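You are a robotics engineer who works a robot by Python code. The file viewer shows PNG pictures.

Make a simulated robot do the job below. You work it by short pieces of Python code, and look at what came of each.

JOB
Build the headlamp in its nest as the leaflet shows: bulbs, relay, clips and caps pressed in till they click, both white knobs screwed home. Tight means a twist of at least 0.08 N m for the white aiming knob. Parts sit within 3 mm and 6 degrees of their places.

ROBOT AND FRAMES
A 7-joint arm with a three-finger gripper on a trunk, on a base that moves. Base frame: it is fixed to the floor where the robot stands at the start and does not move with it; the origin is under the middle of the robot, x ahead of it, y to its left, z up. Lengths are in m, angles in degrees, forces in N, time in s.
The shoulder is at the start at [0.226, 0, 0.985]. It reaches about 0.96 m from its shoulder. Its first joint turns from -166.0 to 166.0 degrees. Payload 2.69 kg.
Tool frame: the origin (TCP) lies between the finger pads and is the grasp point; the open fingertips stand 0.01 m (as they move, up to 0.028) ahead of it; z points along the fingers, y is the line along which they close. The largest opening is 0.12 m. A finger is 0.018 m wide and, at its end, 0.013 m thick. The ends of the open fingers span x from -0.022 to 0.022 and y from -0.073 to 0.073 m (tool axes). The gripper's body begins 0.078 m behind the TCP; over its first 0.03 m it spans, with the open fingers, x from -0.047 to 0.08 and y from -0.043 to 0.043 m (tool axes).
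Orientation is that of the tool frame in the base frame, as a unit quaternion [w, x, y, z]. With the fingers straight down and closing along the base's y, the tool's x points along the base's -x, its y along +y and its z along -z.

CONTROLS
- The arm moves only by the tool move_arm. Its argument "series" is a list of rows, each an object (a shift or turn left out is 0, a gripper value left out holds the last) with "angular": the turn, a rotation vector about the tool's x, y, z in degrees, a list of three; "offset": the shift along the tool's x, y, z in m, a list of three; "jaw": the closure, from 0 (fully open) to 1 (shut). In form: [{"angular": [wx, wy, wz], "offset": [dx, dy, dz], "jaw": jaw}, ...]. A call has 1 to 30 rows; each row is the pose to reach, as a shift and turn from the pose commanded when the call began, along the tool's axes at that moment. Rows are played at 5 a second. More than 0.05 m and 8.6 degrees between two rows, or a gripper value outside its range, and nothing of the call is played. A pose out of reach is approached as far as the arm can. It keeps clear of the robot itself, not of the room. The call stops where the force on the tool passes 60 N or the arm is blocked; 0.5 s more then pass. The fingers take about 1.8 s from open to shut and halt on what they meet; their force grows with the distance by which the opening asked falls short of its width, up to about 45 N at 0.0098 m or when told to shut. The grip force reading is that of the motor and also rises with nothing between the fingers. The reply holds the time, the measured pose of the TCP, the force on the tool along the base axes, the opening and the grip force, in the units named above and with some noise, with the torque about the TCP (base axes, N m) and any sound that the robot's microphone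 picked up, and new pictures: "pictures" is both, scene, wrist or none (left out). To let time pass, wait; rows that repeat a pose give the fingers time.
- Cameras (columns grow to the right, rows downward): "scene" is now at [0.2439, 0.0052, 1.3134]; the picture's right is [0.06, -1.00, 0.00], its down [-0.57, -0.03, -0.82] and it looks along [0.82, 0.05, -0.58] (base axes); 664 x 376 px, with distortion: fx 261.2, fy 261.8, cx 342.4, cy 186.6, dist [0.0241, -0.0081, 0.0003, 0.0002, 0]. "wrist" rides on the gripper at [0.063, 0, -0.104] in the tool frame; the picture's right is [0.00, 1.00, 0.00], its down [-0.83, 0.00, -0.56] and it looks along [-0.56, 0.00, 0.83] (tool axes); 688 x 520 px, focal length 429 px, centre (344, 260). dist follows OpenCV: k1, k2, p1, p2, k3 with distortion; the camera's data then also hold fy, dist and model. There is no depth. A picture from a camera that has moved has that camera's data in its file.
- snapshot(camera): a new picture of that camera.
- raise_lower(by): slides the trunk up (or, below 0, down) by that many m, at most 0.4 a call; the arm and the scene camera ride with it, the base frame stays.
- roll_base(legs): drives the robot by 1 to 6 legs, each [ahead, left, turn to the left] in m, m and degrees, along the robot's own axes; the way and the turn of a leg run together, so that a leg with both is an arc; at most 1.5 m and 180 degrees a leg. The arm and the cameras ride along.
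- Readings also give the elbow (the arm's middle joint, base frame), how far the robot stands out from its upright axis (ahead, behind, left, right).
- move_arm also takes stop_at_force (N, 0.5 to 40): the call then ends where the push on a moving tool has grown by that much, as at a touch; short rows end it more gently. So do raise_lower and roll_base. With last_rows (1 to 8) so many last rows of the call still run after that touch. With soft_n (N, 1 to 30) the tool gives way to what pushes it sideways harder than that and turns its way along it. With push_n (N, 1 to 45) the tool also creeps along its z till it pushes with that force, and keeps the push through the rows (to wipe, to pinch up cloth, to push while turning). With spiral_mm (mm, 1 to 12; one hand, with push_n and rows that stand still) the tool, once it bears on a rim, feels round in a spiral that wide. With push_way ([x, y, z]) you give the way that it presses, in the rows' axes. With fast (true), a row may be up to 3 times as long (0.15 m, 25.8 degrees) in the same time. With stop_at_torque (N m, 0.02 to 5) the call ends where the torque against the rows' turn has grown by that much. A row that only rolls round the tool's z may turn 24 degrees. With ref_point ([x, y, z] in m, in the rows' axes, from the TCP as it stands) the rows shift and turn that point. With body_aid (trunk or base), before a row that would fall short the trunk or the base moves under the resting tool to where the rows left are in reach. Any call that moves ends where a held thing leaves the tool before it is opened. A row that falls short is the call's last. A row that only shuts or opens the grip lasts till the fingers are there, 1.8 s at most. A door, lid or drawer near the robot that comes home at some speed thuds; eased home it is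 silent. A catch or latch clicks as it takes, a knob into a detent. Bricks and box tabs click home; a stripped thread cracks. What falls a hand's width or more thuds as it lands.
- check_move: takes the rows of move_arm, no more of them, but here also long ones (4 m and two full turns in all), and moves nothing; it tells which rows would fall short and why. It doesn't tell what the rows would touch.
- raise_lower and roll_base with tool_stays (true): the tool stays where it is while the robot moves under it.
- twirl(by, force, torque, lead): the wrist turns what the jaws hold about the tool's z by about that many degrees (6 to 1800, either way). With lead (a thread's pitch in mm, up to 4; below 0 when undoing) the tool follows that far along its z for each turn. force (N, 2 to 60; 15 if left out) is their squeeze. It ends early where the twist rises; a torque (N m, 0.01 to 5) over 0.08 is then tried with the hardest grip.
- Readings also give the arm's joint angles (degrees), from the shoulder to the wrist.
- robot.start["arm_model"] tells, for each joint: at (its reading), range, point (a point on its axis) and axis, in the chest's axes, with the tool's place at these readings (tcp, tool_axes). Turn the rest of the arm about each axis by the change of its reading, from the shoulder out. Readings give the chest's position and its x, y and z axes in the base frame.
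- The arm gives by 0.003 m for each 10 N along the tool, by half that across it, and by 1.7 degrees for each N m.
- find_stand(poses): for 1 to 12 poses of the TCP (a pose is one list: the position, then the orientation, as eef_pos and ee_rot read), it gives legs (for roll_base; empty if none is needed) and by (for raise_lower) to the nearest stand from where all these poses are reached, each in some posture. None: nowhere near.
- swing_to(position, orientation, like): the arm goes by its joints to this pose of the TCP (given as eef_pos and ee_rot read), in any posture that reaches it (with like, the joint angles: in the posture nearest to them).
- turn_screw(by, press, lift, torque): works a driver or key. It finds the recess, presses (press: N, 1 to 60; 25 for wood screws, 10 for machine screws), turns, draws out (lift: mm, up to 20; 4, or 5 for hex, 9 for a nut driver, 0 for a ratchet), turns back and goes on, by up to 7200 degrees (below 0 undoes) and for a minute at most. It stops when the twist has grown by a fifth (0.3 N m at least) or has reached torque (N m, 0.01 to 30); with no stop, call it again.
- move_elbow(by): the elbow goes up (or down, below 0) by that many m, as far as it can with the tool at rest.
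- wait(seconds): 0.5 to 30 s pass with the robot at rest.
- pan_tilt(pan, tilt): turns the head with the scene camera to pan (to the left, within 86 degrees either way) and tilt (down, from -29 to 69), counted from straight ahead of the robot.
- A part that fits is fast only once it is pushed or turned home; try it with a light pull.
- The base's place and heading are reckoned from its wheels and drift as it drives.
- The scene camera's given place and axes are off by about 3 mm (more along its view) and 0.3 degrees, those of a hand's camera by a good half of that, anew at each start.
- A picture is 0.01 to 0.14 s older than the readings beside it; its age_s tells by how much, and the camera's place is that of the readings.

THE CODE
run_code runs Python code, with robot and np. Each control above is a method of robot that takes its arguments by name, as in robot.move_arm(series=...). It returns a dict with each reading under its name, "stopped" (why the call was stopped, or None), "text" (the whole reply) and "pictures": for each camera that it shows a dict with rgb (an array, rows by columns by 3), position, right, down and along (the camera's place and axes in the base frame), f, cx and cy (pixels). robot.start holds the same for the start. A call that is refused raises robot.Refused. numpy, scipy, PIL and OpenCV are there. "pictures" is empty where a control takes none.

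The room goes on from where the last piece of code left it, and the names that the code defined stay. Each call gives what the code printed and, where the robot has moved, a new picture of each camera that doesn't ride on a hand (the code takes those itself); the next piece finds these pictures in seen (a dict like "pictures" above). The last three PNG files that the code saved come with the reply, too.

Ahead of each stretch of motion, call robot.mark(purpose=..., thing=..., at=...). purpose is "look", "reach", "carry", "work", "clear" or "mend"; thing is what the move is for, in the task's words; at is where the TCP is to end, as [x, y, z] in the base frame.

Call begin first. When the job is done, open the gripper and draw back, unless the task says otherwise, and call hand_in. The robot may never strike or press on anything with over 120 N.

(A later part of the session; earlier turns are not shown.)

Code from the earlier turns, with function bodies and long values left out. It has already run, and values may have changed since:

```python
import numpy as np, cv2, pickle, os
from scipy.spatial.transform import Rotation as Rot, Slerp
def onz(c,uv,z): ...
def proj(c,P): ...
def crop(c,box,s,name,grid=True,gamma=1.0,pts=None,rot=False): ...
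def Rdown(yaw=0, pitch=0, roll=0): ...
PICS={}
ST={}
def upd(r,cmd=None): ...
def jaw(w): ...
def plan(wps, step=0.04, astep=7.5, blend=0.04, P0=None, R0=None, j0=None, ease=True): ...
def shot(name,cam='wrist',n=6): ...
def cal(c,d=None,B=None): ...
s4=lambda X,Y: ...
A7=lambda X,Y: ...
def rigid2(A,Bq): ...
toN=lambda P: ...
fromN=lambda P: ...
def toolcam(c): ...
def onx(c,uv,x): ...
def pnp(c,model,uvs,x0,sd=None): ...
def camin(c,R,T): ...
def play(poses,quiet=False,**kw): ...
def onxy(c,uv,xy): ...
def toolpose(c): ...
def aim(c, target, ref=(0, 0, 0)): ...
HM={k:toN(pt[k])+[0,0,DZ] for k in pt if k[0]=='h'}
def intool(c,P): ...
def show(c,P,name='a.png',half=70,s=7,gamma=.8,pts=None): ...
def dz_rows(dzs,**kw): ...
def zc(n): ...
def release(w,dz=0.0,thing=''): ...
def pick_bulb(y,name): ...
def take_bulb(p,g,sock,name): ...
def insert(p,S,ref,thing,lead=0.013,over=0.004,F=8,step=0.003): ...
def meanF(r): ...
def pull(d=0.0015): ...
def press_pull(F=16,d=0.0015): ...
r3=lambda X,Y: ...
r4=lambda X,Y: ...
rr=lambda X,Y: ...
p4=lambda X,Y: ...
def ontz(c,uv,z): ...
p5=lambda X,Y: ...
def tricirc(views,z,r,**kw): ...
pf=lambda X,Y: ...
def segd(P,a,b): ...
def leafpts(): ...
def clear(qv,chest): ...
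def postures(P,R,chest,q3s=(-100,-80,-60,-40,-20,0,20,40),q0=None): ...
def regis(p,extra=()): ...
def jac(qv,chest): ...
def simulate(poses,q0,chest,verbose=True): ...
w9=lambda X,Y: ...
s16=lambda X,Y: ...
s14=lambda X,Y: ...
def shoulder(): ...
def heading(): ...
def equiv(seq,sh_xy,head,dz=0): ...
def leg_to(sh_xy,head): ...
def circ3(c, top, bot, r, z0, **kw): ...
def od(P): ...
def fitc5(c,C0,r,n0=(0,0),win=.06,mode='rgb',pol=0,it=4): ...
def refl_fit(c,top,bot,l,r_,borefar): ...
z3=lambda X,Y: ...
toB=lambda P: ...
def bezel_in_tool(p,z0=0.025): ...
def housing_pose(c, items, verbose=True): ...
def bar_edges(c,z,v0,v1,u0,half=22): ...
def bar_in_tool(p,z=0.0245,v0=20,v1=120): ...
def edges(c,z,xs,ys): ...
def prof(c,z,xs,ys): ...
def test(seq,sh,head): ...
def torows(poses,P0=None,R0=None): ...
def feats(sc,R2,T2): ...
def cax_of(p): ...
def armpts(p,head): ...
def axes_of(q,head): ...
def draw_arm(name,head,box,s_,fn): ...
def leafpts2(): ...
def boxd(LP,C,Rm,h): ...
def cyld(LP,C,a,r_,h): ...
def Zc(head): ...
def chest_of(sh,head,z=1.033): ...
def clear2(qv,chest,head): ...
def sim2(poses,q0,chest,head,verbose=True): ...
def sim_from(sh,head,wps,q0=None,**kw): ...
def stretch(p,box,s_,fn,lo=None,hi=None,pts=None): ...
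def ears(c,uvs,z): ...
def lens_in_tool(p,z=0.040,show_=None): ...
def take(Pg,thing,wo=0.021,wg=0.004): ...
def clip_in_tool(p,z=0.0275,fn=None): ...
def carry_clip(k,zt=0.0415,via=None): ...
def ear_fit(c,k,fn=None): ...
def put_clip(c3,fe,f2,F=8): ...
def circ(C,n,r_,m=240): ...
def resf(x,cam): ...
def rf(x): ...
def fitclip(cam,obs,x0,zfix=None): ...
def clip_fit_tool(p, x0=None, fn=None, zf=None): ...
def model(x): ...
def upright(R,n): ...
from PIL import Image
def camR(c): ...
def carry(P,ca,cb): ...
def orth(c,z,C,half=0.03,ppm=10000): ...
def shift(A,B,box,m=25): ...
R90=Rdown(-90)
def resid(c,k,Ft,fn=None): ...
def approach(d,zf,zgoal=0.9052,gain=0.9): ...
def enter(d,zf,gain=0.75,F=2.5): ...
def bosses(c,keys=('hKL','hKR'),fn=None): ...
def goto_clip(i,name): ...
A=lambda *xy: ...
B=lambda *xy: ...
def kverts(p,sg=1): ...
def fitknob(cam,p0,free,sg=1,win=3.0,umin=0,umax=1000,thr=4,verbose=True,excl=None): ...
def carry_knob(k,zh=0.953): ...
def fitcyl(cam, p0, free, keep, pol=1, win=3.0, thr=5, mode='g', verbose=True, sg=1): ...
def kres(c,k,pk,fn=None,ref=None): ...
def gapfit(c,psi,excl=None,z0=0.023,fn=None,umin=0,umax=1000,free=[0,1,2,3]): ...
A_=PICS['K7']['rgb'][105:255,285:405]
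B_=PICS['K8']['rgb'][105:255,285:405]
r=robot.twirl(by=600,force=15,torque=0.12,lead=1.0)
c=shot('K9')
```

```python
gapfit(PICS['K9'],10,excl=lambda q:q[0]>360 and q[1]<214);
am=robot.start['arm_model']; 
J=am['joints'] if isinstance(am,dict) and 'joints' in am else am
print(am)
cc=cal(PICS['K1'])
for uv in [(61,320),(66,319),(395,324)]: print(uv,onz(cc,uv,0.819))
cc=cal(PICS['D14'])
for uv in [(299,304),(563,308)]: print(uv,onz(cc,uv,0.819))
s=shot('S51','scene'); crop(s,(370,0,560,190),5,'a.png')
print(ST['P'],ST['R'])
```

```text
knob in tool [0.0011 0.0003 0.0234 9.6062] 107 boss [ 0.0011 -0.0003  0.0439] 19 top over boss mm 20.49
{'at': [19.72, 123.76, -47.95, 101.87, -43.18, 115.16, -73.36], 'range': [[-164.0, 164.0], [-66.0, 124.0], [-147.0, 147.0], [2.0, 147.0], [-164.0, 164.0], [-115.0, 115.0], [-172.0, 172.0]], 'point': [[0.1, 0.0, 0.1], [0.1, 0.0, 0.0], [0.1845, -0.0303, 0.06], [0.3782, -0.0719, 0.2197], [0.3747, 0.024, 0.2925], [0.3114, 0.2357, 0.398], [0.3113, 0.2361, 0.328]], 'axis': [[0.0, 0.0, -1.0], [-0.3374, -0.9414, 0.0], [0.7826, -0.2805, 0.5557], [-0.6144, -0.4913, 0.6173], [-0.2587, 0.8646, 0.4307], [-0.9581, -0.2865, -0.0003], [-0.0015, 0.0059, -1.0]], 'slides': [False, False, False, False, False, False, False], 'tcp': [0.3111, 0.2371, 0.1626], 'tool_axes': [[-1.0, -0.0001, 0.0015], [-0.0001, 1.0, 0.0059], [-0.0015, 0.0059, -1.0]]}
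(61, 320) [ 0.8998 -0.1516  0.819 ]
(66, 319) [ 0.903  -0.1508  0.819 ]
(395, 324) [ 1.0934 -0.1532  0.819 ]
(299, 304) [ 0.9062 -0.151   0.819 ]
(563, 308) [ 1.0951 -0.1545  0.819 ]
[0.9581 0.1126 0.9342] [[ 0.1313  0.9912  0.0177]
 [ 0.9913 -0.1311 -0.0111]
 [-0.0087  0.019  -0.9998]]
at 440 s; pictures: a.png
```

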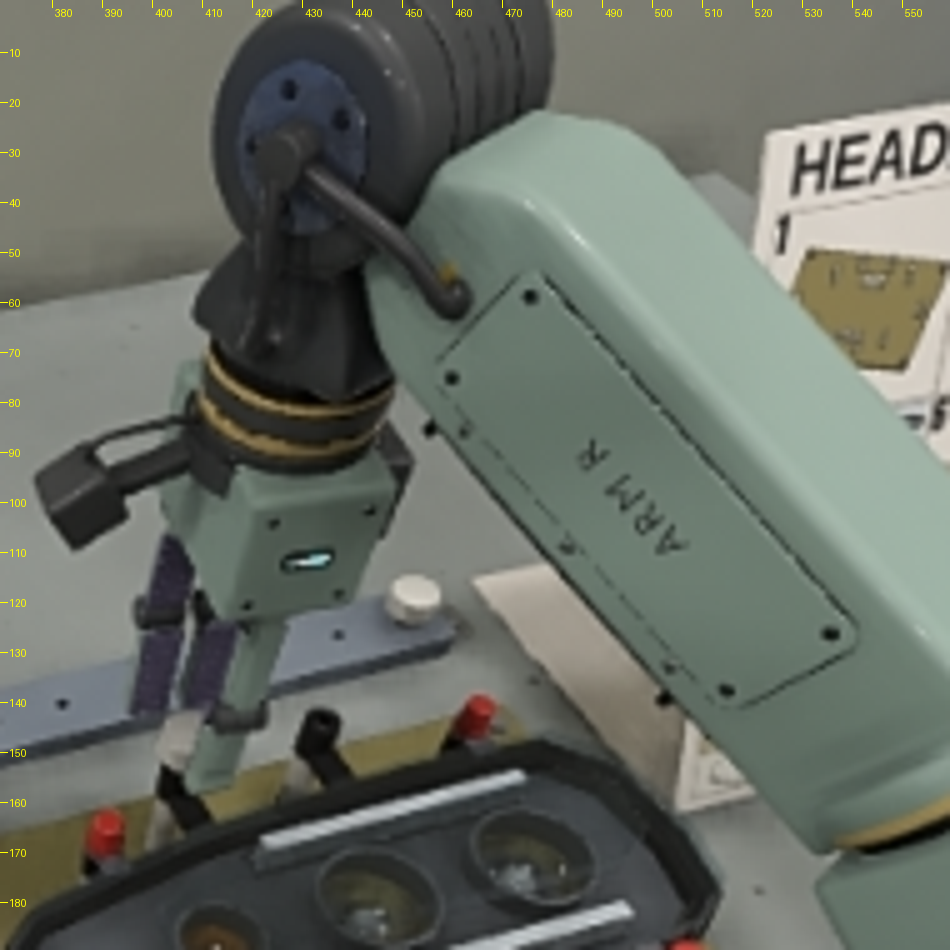

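```python
def fkall(q,chest,cax):
    pts=np.array(am['point'],float); ax=np.array(am['axis'],float); tcp=np.array(am['tcp'],float); TA=np.array(am['tool_axes'],float)
    for i in range(7):
        Ri=Rot.from_rotvec(ax[i]/np.linalg.norm(ax[i])*np.radians(q[i]-am['at'][i])).as_matrix(); o=pts[i].copy()
        pts[i+1:]=(pts[i+1:]-o)@Ri.T+o; ax[i+1:]=ax[i+1:]@Ri.T; tcp=Ri@(tcp-o)+o; TA=TA@Ri.T
    A=np.array(cax).T
    return pts@A.T+chest, ax@A.T, A@tcp+chest
pts,ax,tcp=fkall(ST['q'],np.array(ST['chest']),ST['cax']); print(tcp,ST['P'],pts[5],ax[5])
W=pts[5]+(ST['P']-tcp); a6=ax[5]*np.sign(ax[5][1])
s=PICS['S51']
G=np.r_[proj(s,circ(W+a6*0.045,a6,0.04,40)),proj(s,circ(W-a6*0.045,a6,0.04,40)),proj(s,W[None]),proj(s,np.array([[1.049,-0.152,1.083]]))]
crop(s,(370,0,560,190),5,'a.png',pts=G)
for i,nm in enumerate(['S36','S43']):
    Image.fromarray(PICS[nm]['rgb']).resize((1328,752),Image.BICUBIC).save('bc'[i]+'.png')
```

```text
[0.9583 0.1132 0.934 ] [0.9581 0.1126 0.9342] [0.9538 0.1153 1.1693] [-0.4033  0.915  -0.0155]
at 440 s; pictures: a.png, b.png, c.png
```

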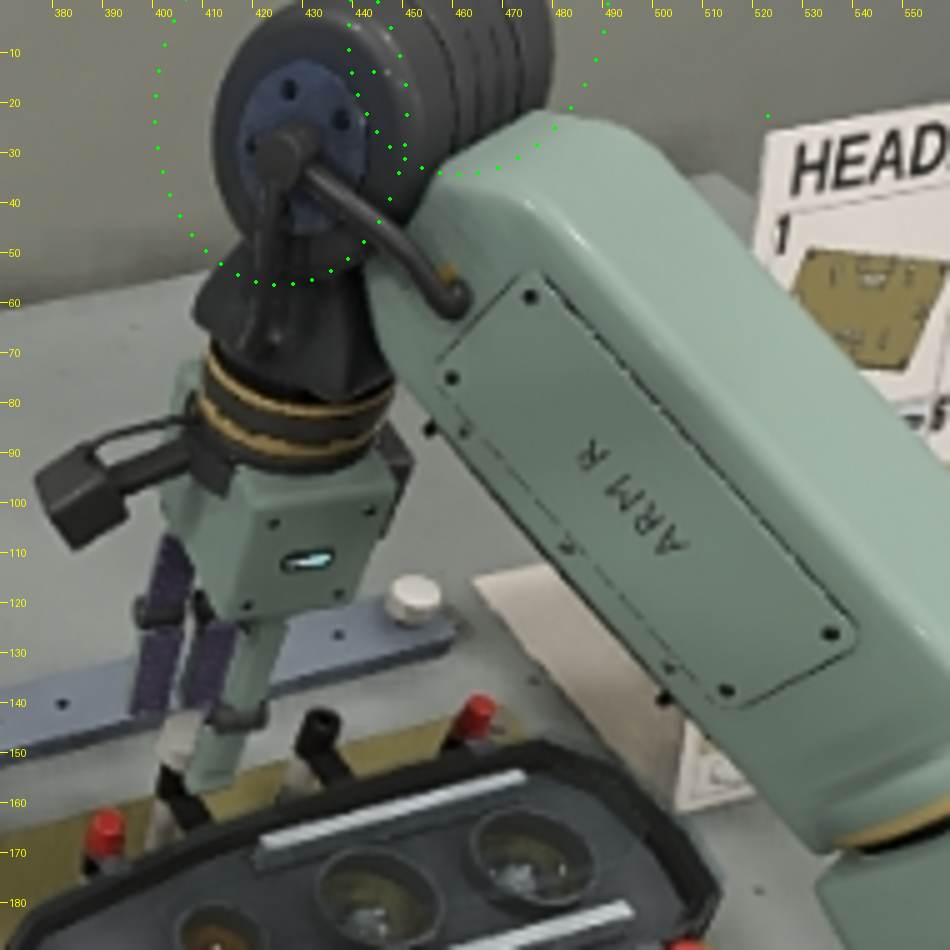

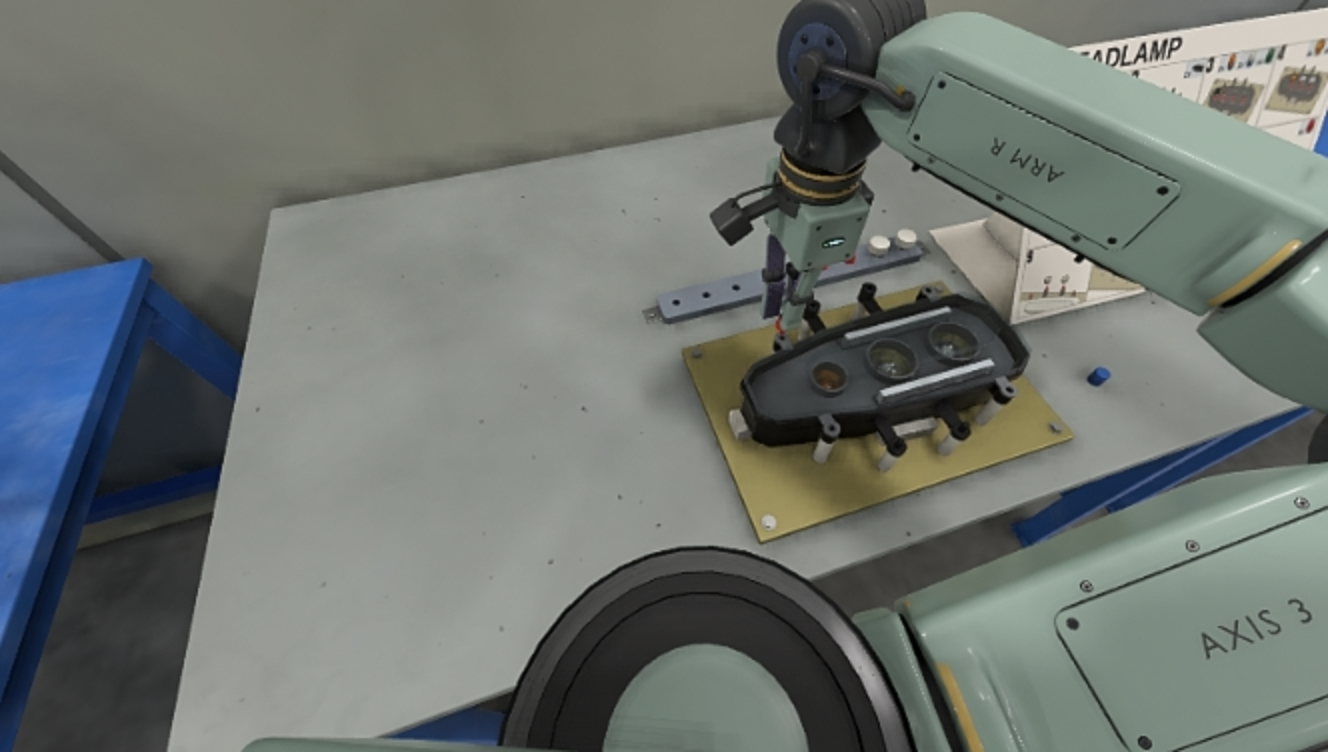

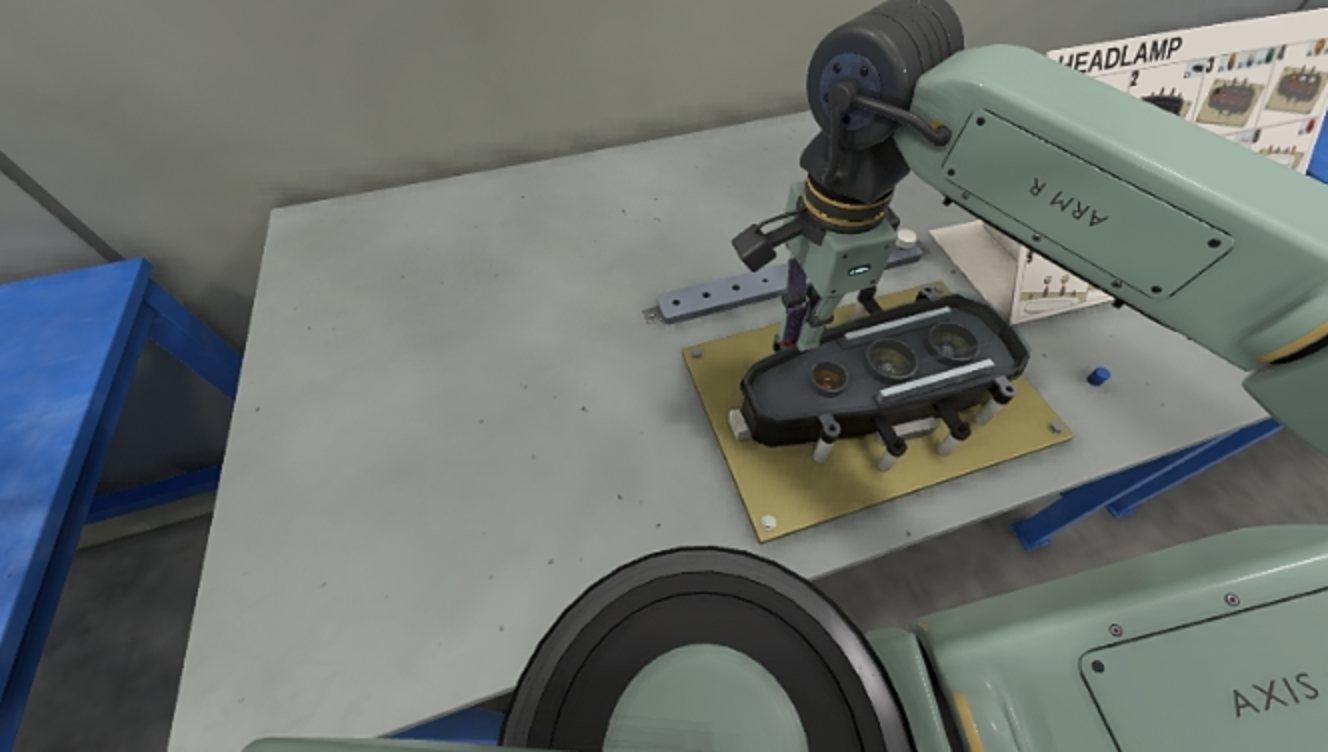

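```python
K2=np.array([1.0652,-0.0868]); Ph=np.r_[K2+[0.0,-0.0003],0.903]; P=ST['cP'].copy()
wps=[(P+[0,0,0.022],None,jaw(0.040)),(P+[0.025,-0.03,0.034],Rdown(-94),None),(Ph+[-0.012,0.03,0.045],R90,None),(Ph+[0,0,0.018],R90,None),(Ph,R90,None)]
pl=plan(wps+[(Ph-[0,0,0.03],R90,None)],step=0.035,blend=0.02)
s_=sim2(pl,ST['q'],ST['chest'],heading())
for x in s_: print(x[0].round(0),round(x[1],3),x[2],x[3].round(3))
print(robot.check_move(series=torows(pl))['text'])
```

```text
end q [  54.   89.  -75.   62.  -99.  103. -104.] elbow [0.732 0.034 1.034] min clearance 0.015 grip at row 9 of 10 end 0.015 min elbow z 1.034
[ 68.  89. -65. 112. -83. 113. -59.] 0.207 grip [0.641 0.012 1.039]
[ 66.  90. -65. 105. -83. 114. -66.] 0.187 grip [0.656 0.014 1.049]
[ 64.  91. -66.  98. -86. 114. -73.] 0.16 grip [0.667 0.016 1.053]
[ 62.  91. -67.  91. -88. 113. -79.] 0.13 grip [0.677 0.018 1.055]
[ 60.  92. -68.  84. -90. 112. -86.] 0.101 grip [0.689 0.021 1.058]
[ 58.  93. -70.  75. -93. 110. -93.] 0.071 grip [0.705 0.026 1.063]
[  55.   93.  -71.   67.  -95.  109. -100.] 0.042 grip [0.723 0.032 1.066]
[  53.   93.  -73.   60.  -97.  106. -105.] 0.017 grip [0.738 0.037 1.06 ]
[  53.   90.  -74.   61.  -98.  104. -104.] 0.015 grip [0.734 0.034 1.043]
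[  54.   89.  -75.   62.  -99.  103. -104.] 0.015 grip [0.732 0.034 1.034]
every row is in reach
at 440 s; pictures: scene
```

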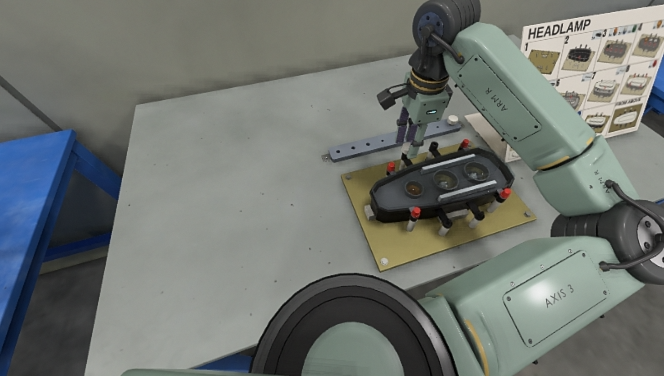

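```python
robot.mark(purpose='reach',thing='white aiming knob',at=[float(K2[0]),float(K2[1]),0.874])
wps=[(P+[0,0,0.022],None,jaw(0.040)),(P+[0.025,-0.03,0.034],Rdown(-94),None),(Ph+[-0.012,0.035,0.04],R90,None)]
pl=plan(wps,step=0.035,blend=0.02,ease=False)
pl+= [(Ph+np.array(o),R90,jaw(0.040)) for o in [(-0.005,0.017,0.028),(-0.002,0.007,0.017),(0,0.002,0.008),(0,0,0.002),(0,0,0)]]
r=play(pl)
c=shot('K10'); cc=cal(c)
p1,o1=fitknob(cc,[K2[0],K2[1],0.8525,1,0.01326,0.0123,0,0],[0,1,3,4],win=5); print(toolpose(c)[0])
show(cc,np.r_[K2,0.848],'a.png',half=65,s=7,pts=o1); Image.fromarray(c['rgb']).save('b.png')
```

```text
t 443.0 P [1.0664, -0.0854, 0.9022] ypr [-89.8  -0.3   0.2] F [0.3, 0.2, -0.5] T [0.01, -0.01, 0.0] w 0.0406 g 0.1 q [54.0, 99.0, -87.5, 60.0, -83.1, 96.5, -104.8]  
   > joints allow a turn about the tool's z of: [280.0, -60.0]
knob [ 1.0667 -0.0875  0.8525] psi 1.2 R 0.01328 h 0.0123 tilt [0. 0.] rms 0.19 128
[ 1.0673 -0.0856  0.9016]
at 443 s; pictures: scene, a.png, b.png
```

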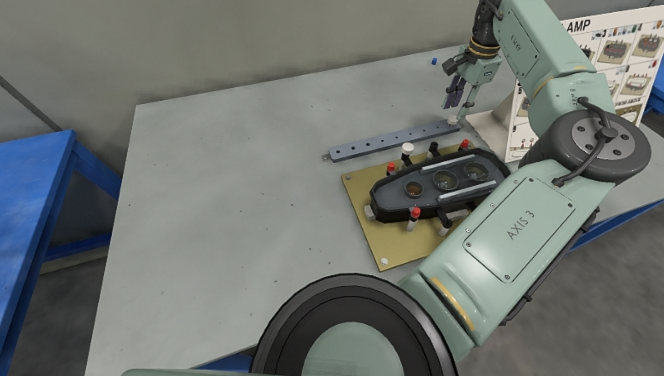

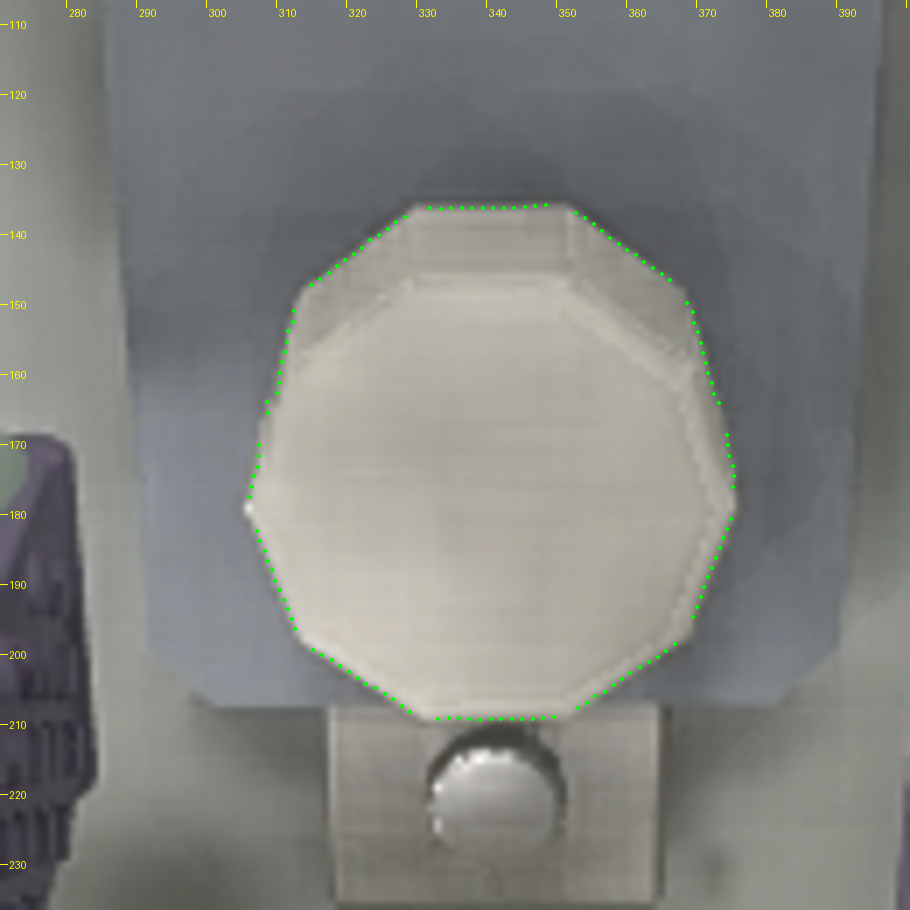

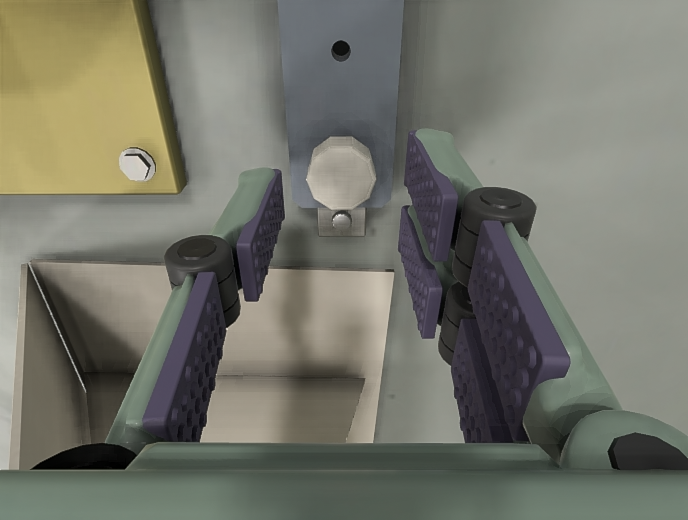

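```python
Pg=aim(c,p1[:3],(0.0005,0.0005,0.0215)); print(Pg,ST['cP'])
r=take(Pg,'white aiming knob',wo=0.036,wg=0.017)
c=shot('K11'); T,R=toolpose(c); zk=(T[2]+ST['P'][2]-0.0005)/2-0.8525; print(T,zk)
tc=toolcam(c)
pk,ok=fitknob(tc,[0.0005,0.0005,zk,90,0.01326,0.0123,0,0],[0,1,2,3],sg=-1,win=5,umin=316,umax=372)
show(tc,pk[:3],'b.png',half=65,s=6,pts=ok)
if 0.025<r['gripper_width']<0.028 and np.abs(pk[:2]).max()<0.002 and abs(pk[2]-zk)<0.0015:
    r=carry_knob('hKR',zh=0.952)
    c=shot('K12'); pk,ok=fitknob(toolcam(c),pk,[0,1,2,3],sg=-1,win=3,umin=316,umax=372)
    d,zt=kres(c,'hKR',pk,'a.png'); Image.fromarray(c['rgb']).save('c.png')
```

```text
[ 1.0641 -0.0895  0.8754] [ 1.0652 -0.0871  0.903 ]
t 444.2 P [1.0655, -0.0885, 0.8748] ypr [-89.8  -0.3   0.2] F [-0.6, -0.4, 0.3] T [0.01, 0.0, -0.04] w 0.0364 g 0.0 q [54.6, 97.0, -88.7, 61.1, -84.3, 94.5, -104.6]  
   > joints allow a turn about the tool's z of: [280.0, -60.0]
t 445.1 P [1.0656, -0.0884, 0.8748] ypr [-89.8  -0.3   0.2] F [0.1, -0.1, -0.1] T [0.0, -0.01, 0.01] w 0.0261 g 37.1 q [54.6, 97.0, -88.7, 61.1, -84.3, 94.5, -104.6]  
   > mean force: [-0.3, -0.21, -0.05]
   > joints allow a turn about the tool's z of: [280.0, -60.0]
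[ 1.0639 -0.0868  0.8735] 0.021391426402039726
knob [-0.0001  0.0004  0.0228] psi 90.1 R 0.01326 h 0.0123 tilt [0. 0.] rms 0.26 72
t 447.1 P [0.9621, 0.0378, 0.9507] ypr [-89.8  -0.3   0.2] F [-0.1, -0.9, 0.1] T [-0.02, 0.0, 0.01] w 0.0261 g 36.4 q [74.2, 103.4, -78.5, 100.9, -74.2, 98.3, -82.1]  
   > joints allow a turn about the tool's z of: [130.0, -90.0]
knob [-0.0006  0.0004  0.024 ] psi 89.7 R 0.01326 h 0.0123 tilt [0. 0.] rms 0.19 71
cyl [0.9626 0.039  0.8888 0.0088 0.0194] rms 0.13 34
offset mm [0.04 0.4 ] tip above 3.9
at 447 s; pictures: scene, b.png, a.png, c.png
```

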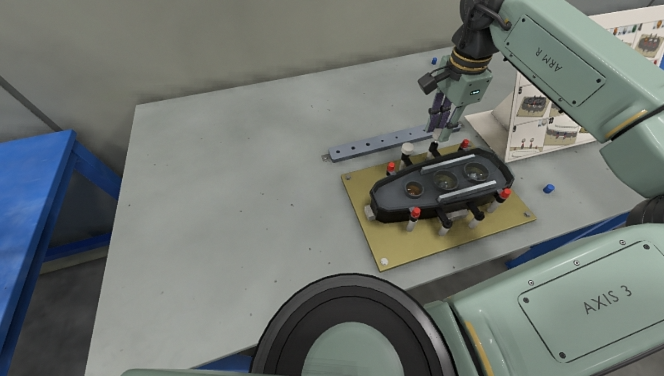

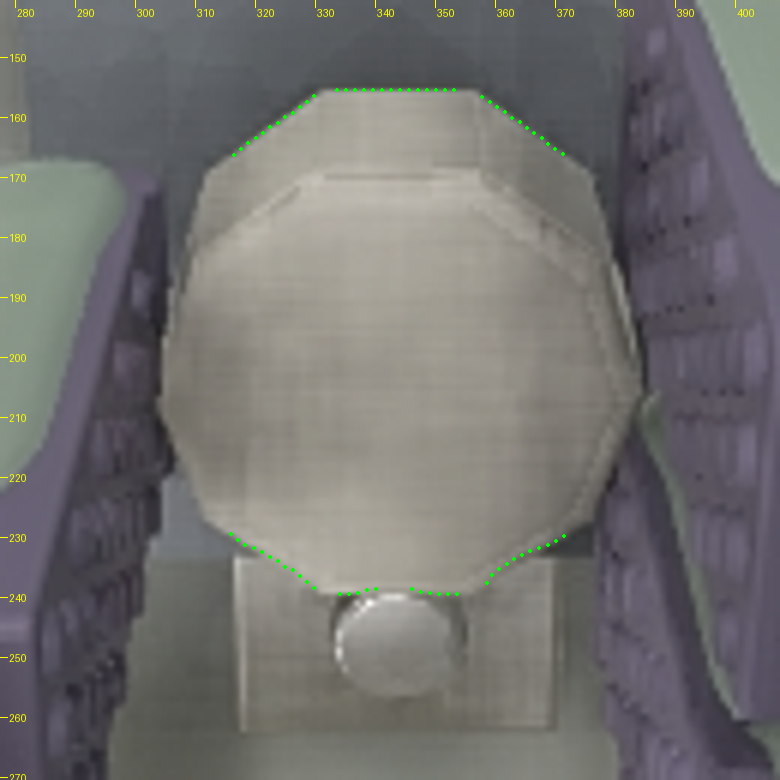

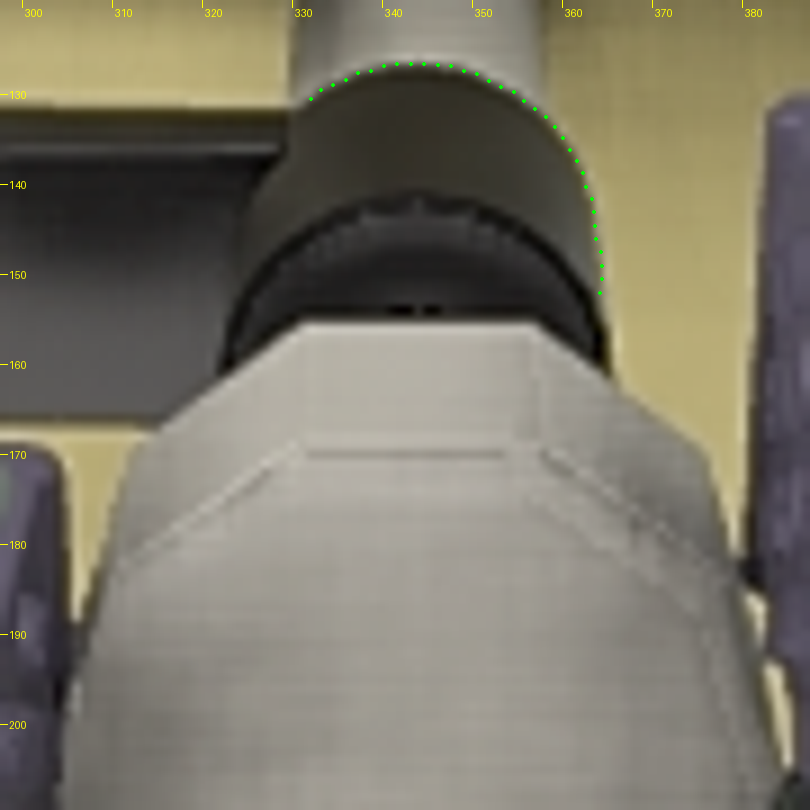

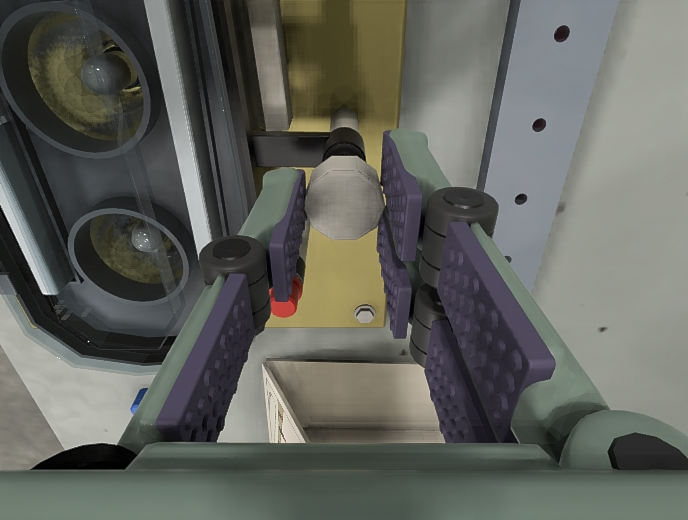

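```python
pk=np.array([0.0002,0.0004,0.0222,90,0.01326,0.0123,0,0])
d,zt=kres(PICS['K12'],'hKR',pk)
robot.mark(purpose='work',thing='white aiming knob',at=[0.9625,0.0375,0.932])
P0=ST['cP'].copy()
r=play([(P0+[d[0]*0.8,d[1]*0.8,z],ST['cR'],None) for z in [-0.0015,-0.003,-0.0045,-0.0057,-0.007,-0.0083,-0.0096,-0.011,-0.013,-0.015,-0.017,-0.019]],stop_at_force=5); print((ST['cP']-P0).round(4))
c=shot('K13'); d,zt=kres(c,'hKR',pk,'a.png'); fitknob(toolcam(c),pk,[0,1,3],sg=-1,win=3,umin=316,umax=372); print('collar gap mm',round((zt+0.012-0.8888)*1000,1))
```

```text
cyl [0.9626 0.039  0.8888 0.0088 0.0194] rms 0.13 34
offset mm [-0.   -0.35] tip above 5.8
t 450.2 P [0.9626, 0.0369, 0.9364] ypr [-89.8  -0.2   0.2] F [0.3, -0.1, 0.1] T [0.0, 0.0, 0.0] w 0.0261 g 36.2 q [74.3, 102.4, -79.7, 101.7, -75.4, 97.2, -82.0] STOP: stopped in row 12: the force on the tool changed by as much as was asked; the commanded pose now lies on the row's line, as far along as the tool got
   > joints allow a turn about the tool's z of: [140.0, -90.0]
   > stopped in row 12: the force on the tool changed by as much as was asked; the commanded pose now lies on the row's line, as far along as the tool got
[-0.     -0.0003 -0.0156]
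cyl [0.9635 0.0376 0.8888 0.0088 0.0194] rms 0.12 27
offset mm [-0.01 -0.56] tip above -7.7
knob [0.0003 0.0005 0.0222] psi 88.9 R 0.01326 h 0.0123 tilt [0. 0.] rms 0.5 66
collar gap mm 4.3
at 450 s; pictures: scene, a.png
```

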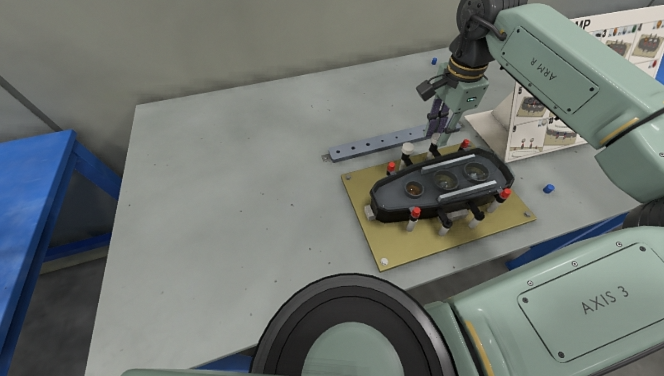

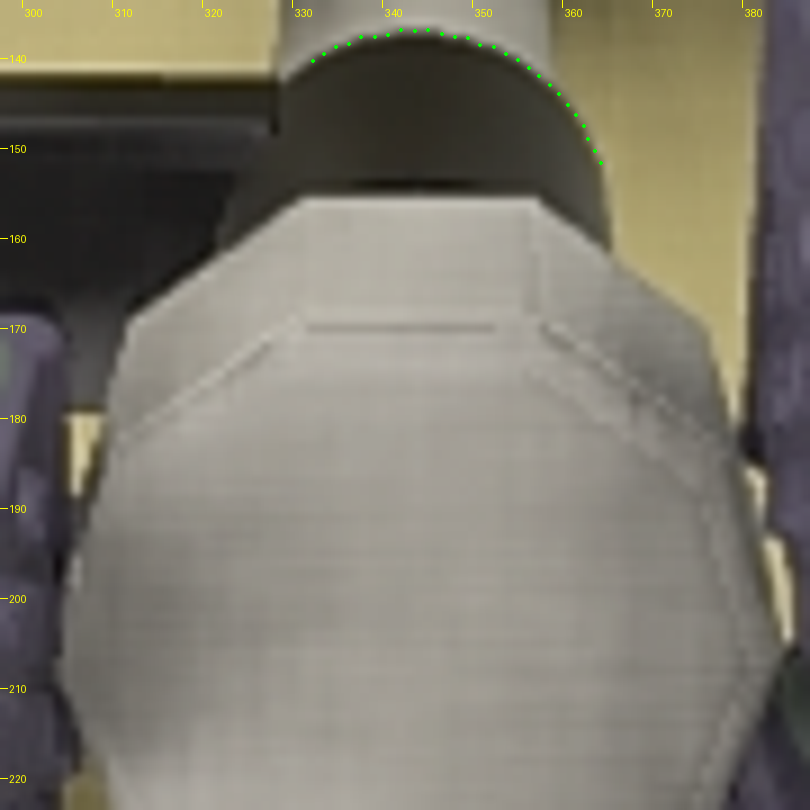

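```python
robot.mark(purpose='work',thing='white aiming knob',at=[float(ST['P'][0]),float(ST['P'][1]),0.932])
r=robot.twirl(by=1680,force=15,torque=0.12,lead=1.0); print(r['text']); upd(r)
c=shot('K14'); Image.fromarray(c['rgb']).save('b.png')
```

```text
t: 515.4
eef_pos: [0.9654, 0.0394, 0.9352]
ee_rot: [0.002, 0.966, -0.258, 0.001]
force: [-0.6, 0.5, -0.6]
mean force: [0.12, -0.19, -0.07]
ft_torque: [0.01, -0.01, 0.0]
gripper_width: 0.0388
grasp_force: 0.0
joint angles: [74.9, 108.5, -84.3, 101.9, -70.9, 91.4, 36.8]
elbow: [0.6015, 0.0273, 1.1482]
trunk travel left (down, up): [-0.607, 0.006]
robot x, y, heading: [0.3914, 0.455, -21.6]
stands out: [0.769, 0.306, 0.306, 0.393]
chest position: [0.5115, 0.4078, 1.0311]
chest axes: [[0.9321, -0.3622, 0.0], [0.3622, 0.9321, 0.0], [0.0, 0.0, 1.0]]
head pan, tilt: [3.4, 55.0]
fingers rolled: 1021.0
strokes: 8
at 515 s; pictures: scene, b.png
```

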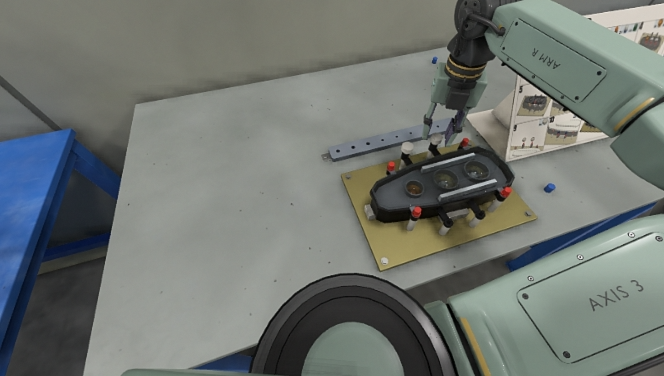

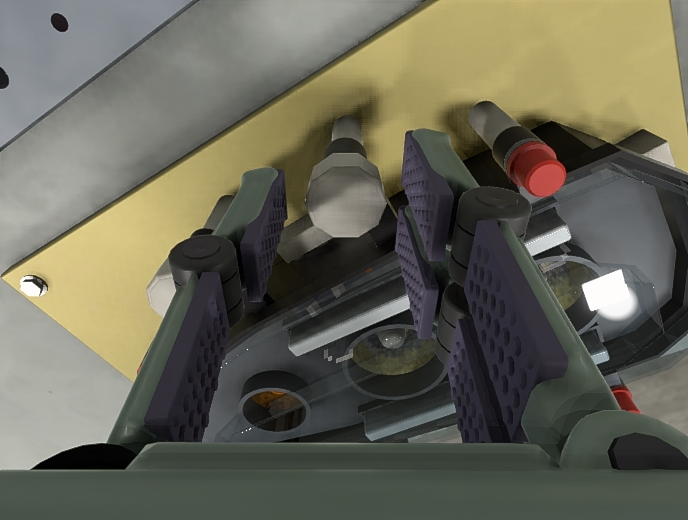

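```python
r=robot.twirl(by=720,force=15,torque=0.12,lead=1.0); print(r['text']); upd(r)
c=shot('K15'); Image.fromarray(c['rgb']).save('b.png')
```

```text
t: 550.0
eef_pos: [0.9643, 0.0389, 0.9315]
ee_rot: [0.0, 0.968, -0.251, -0.001]
force: [-0.5, 0.3, 0.2]
mean force: [0.02, -0.07, 0.23]
ft_torque: [-0.02, 0.04, 0.01]
gripper_width: 0.0388
grasp_force: 0.0
joint angles: [72.8, 97.2, -75.4, 101.6, -79.9, 102.8, 38.7]
elbow: [0.6139, 0.0164, 1.0821]
trunk travel left (down, up): [-0.606, 0.007]
robot x, y, heading: [0.3914, 0.455, -21.6]
stands out: [0.77, 0.306, 0.306, 0.396]
chest position: [0.5119, 0.4095, 1.0284]
chest axes: [[0.9321, -0.3622, 0.0], [0.3622, 0.9321, 0.0], [0.0, 0.0, 1.0]]
head pan, tilt: [3.4, 55.0]
fingers rolled: 371.0
strokes: 4
stopped: the twist at the wrist rose to the torque asked for
at 550 s; pictures: scene, b.png
```

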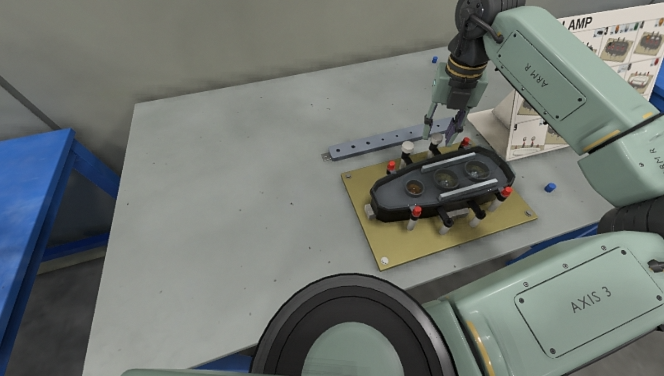

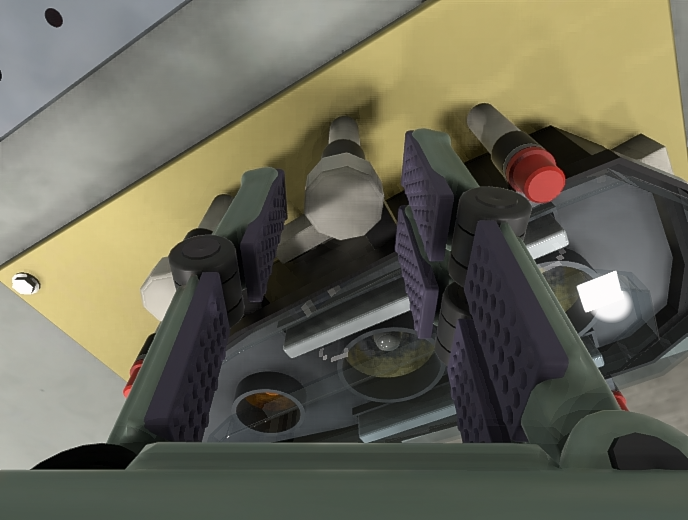

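```python
gapfit(PICS['K15'],3,excl=lambda q:q[0]>360 and q[1]<214,z0=0.022);
crop(PICS['D9'],(335,325,380,375),16,'a.png'); crop(PICS['D14'],(138,328,188,376),16,'b.png')
for nm,c in PICS.items():
    if c['rgb'].shape[0]!=520: continue
    Pk=np.array([1.376,-0.208,0.83]); u=proj(c,Pk)[0]; v=Pk-np.array(c['position']); dist=np.linalg.norm(v)
    if v@np.array(c['along'])>0 and 5<u[0]<683 and 5<u[1]<445: print(nm,u.round(),round(dist,2))
s=shot('S52','scene'); crop(s,(420,48,448,74),24,'c.png')
```

```text
knob in tool [0.001  0.0002 0.0215 4.3768] 102 boss [0.001  0.     0.0411] 18 top over boss mm 19.59
L1 [401. 328.] 0.66
A1 [384. 256.] 0.23
A2 [393. 315.] 0.19
E1 [669. 364.] 0.46
E2 [638. 331.] 0.28
E3 [661. 376.] 0.26
E4 [661. 376.] 0.26
E5 [559. 440.] 0.5
C13 [ 68. 389.] 0.72
C14 [ 64. 400.] 0.71
C15 [ 62. 402.] 0.71
at 550 s; pictures: a.png, b.png, c.png
```

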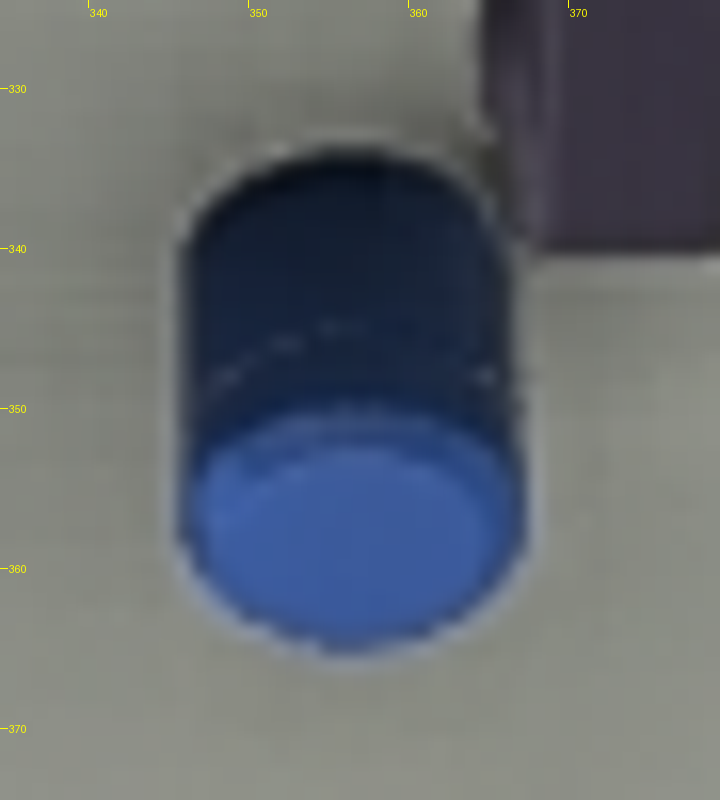

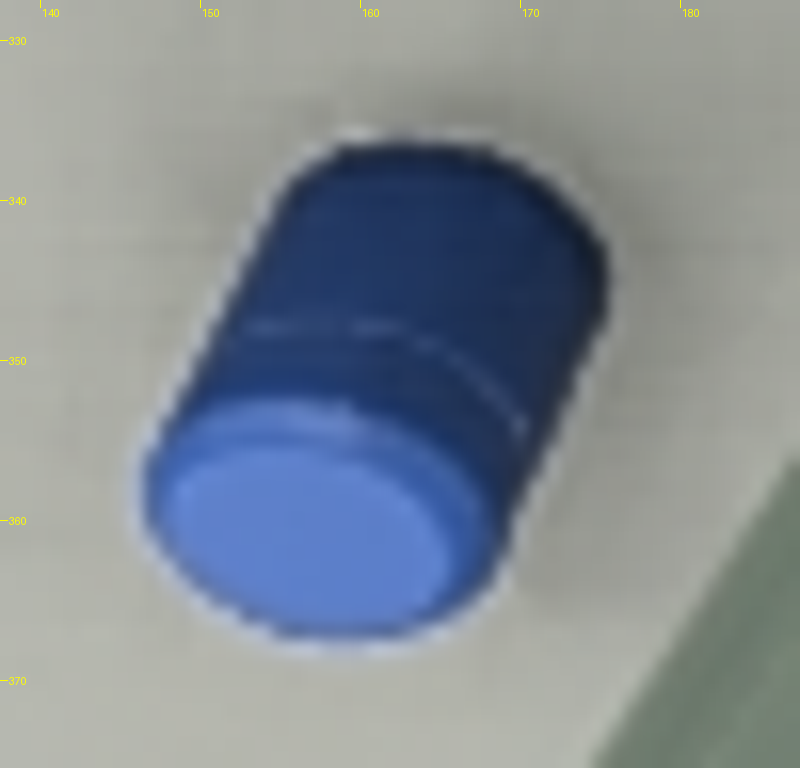

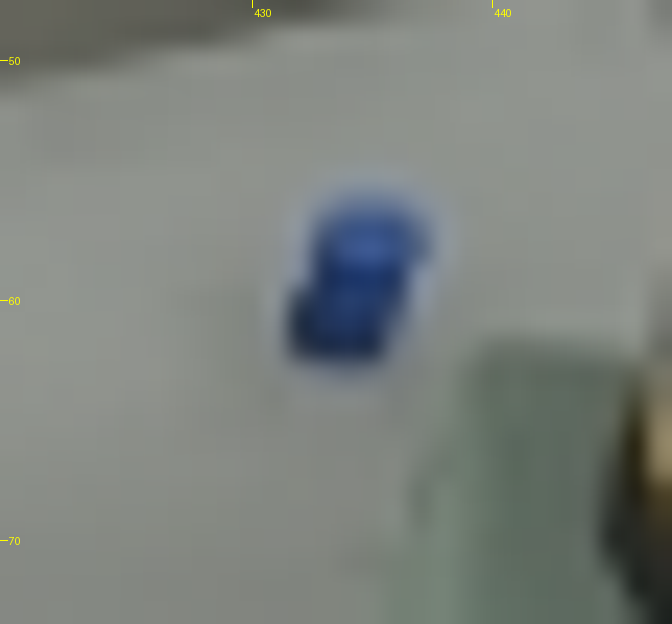

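```python
for nm in ['D9','D10','D11','D14','D15','D16']:
    cc=cal(PICS[nm])
    try: p,o=fitcyl(cc,[0.80,-0.192,0.818,0.0075,0.019],[0,1,3,4],lambda d,q:not(q[0]>362 and q[1]<342),win=6,sg=-1)
    except Exception as e: print(nm,e)
for nm in ['A1','A2','E2']:
    cc=cal(PICS[nm]); show(cc,np.array([1.372,-0.218,0.828]),{'A1':'a','A2':'b','E2':'c'}[nm]+'.png',half=50,s=7)
```

```text
cyl [ 0.8013 -0.1914  0.818   0.0079  0.0161] rms 0.18 54
cyl [ 0.8019 -0.1888  0.818   0.0078  0.0162] rms 0.12 60
cyl [ 0.8024 -0.1919  0.818   0.0079  0.0164] rms 0.13 64
cyl [ 0.8023 -0.1911  0.818   0.0078  0.0166] rms 0.14 63
cyl [ 0.802  -0.1897  0.818   0.0078  0.0166] rms 0.14 65
cyl [ 0.8031 -0.1882  0.818   0.0077  0.0166] rms 0.16 68
at 550 s; pictures: a.png, b.png, c.png
```

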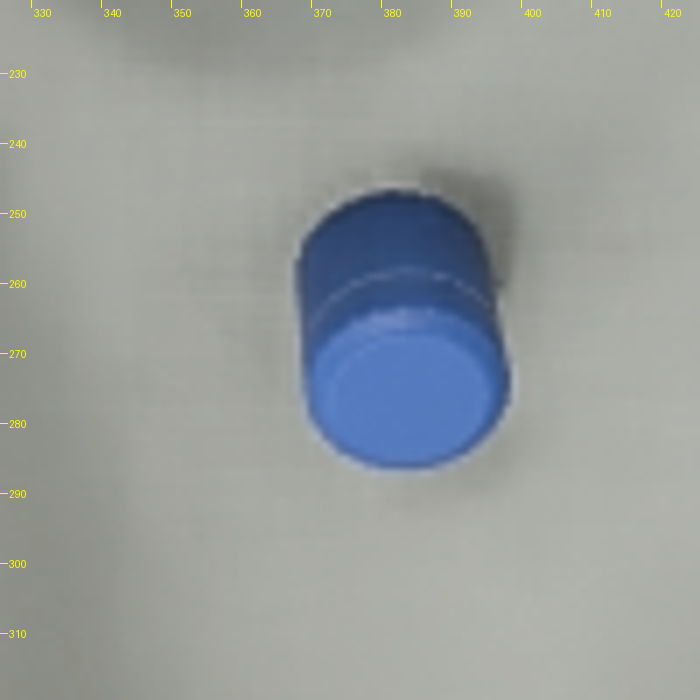

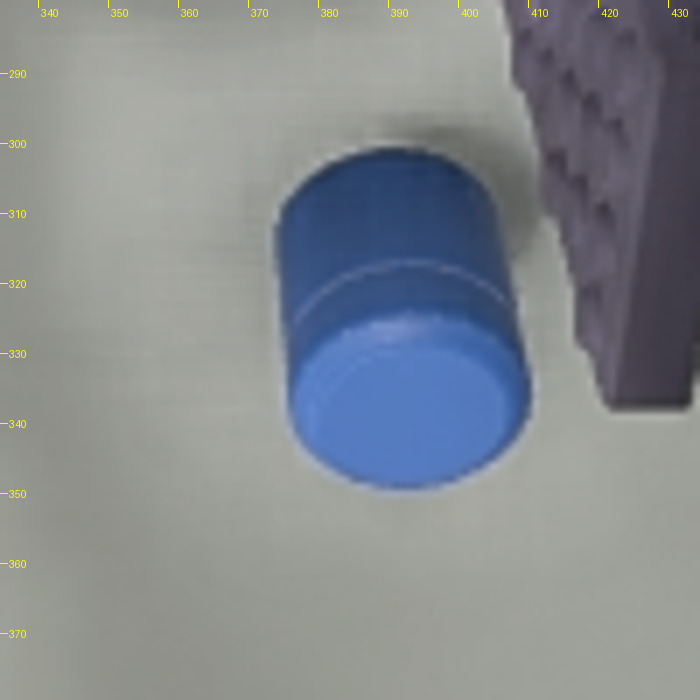

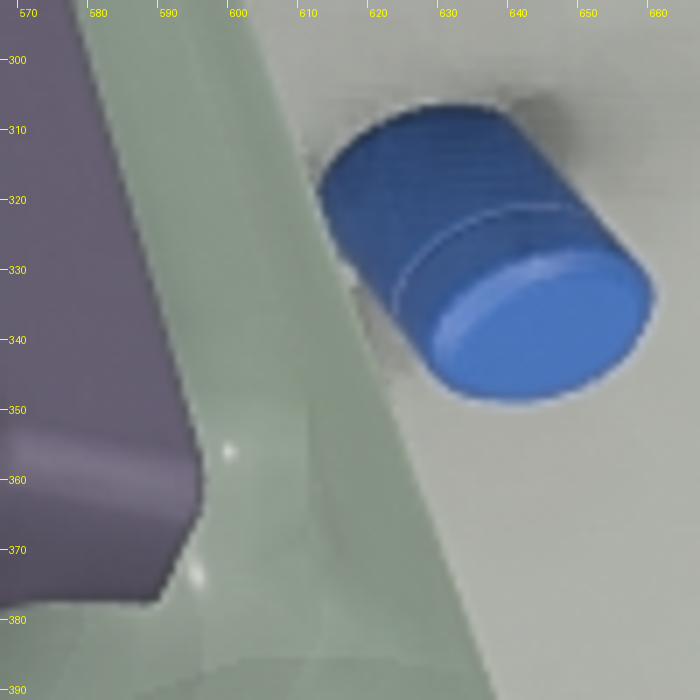

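```python
nL=od(HM['nipL']); nR=od(HM['nipR']); print(nL,nR)
for nm,c in PICS.items():
    if c['rgb'].shape[0]!=520 or nm[0] not in 'ECDK': continue
    o=[]
    for N in (nL,nR):
        u=proj(c,N)[0]; v=N-np.array(c['position'])
        o.append(u.round() if v@np.array(c['along'])>0 and 15<u[0]<673 and 10<u[1]<435 else None)
    if any(x is not None for x in o): print(nm,o,np.round(c['position'],3))
cc=cal(PICS['D3']); crop(PICS['D3'],(255,230,405,445),5,'a.png',gamma=.6)
crop(PICS['D9'],(255,0,445,140),6,'b.png',gamma=.6)
```

```text
[0.7751 0.1083 0.884 ] [0.7717 0.0383 0.884 ]
E7 [array([137., 180.]), array([165., 308.])] [0.861 0.182 1.052]
E8 [array([123., 188.]), array([155., 319.])] [0.863 0.182 1.042]
E9 [array([117., 198.]), array([150., 330.])] [0.863 0.183 1.037]
E10 [array([140., 162.]), array([164., 283.])] [0.869 0.182 1.077]
C3 [array([ 41., 276.]), array([ 82., 373.])] [0.923 0.233 1.056]
C4 [array([ 42., 277.]), array([ 84., 375.])] [0.92  0.23  1.052]
C5 [array([ 42., 277.]), array([ 84., 375.])] [0.92  0.23  1.052]
C6 [array([ 50., 273.]), array([ 91., 373.])] [0.915 0.228 1.053]
C6b [array([ 50., 273.]), array([ 91., 373.])] [0.915 0.228 1.053]
C7 [array([ 60., 267.]), array([ 99., 368.])] [0.909 0.225 1.053]
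C8 [array([ 67., 267.]), array([106., 370.])] [0.904 0.223 1.051]
C9 [array([ 78., 267.]), array([115., 369.])] [0.9   0.223 1.052]
C10 [array([ 88., 268.]), array([123., 370.])] [0.895 0.224 1.05 ]
C11 [array([ 97., 270.]), array([131., 372.])] [0.891 0.224 1.05 ]
C12 [array([ 86., 261.]), array([120., 359.])] [0.904 0.228 1.063]
D3 [array([283., 279.]), array([286., 377.])] [0.804 0.231 1.053]
D4 [array([284., 280.]), array([287., 379.])] [0.802 0.23  1.05 ]
D5 [array([281., 282.]), array([284., 382.])] [0.804 0.229 1.047]
D6 [array([281., 297.]), array([284., 399.])] [0.802 0.23  1.036]
K7 [array([186., 433.]), None] [1.013 0.149 1.04 ]
K8 [array([191., 434.]), None] [1.011 0.148 1.039]
at 550 s; pictures: a.png, b.png
```

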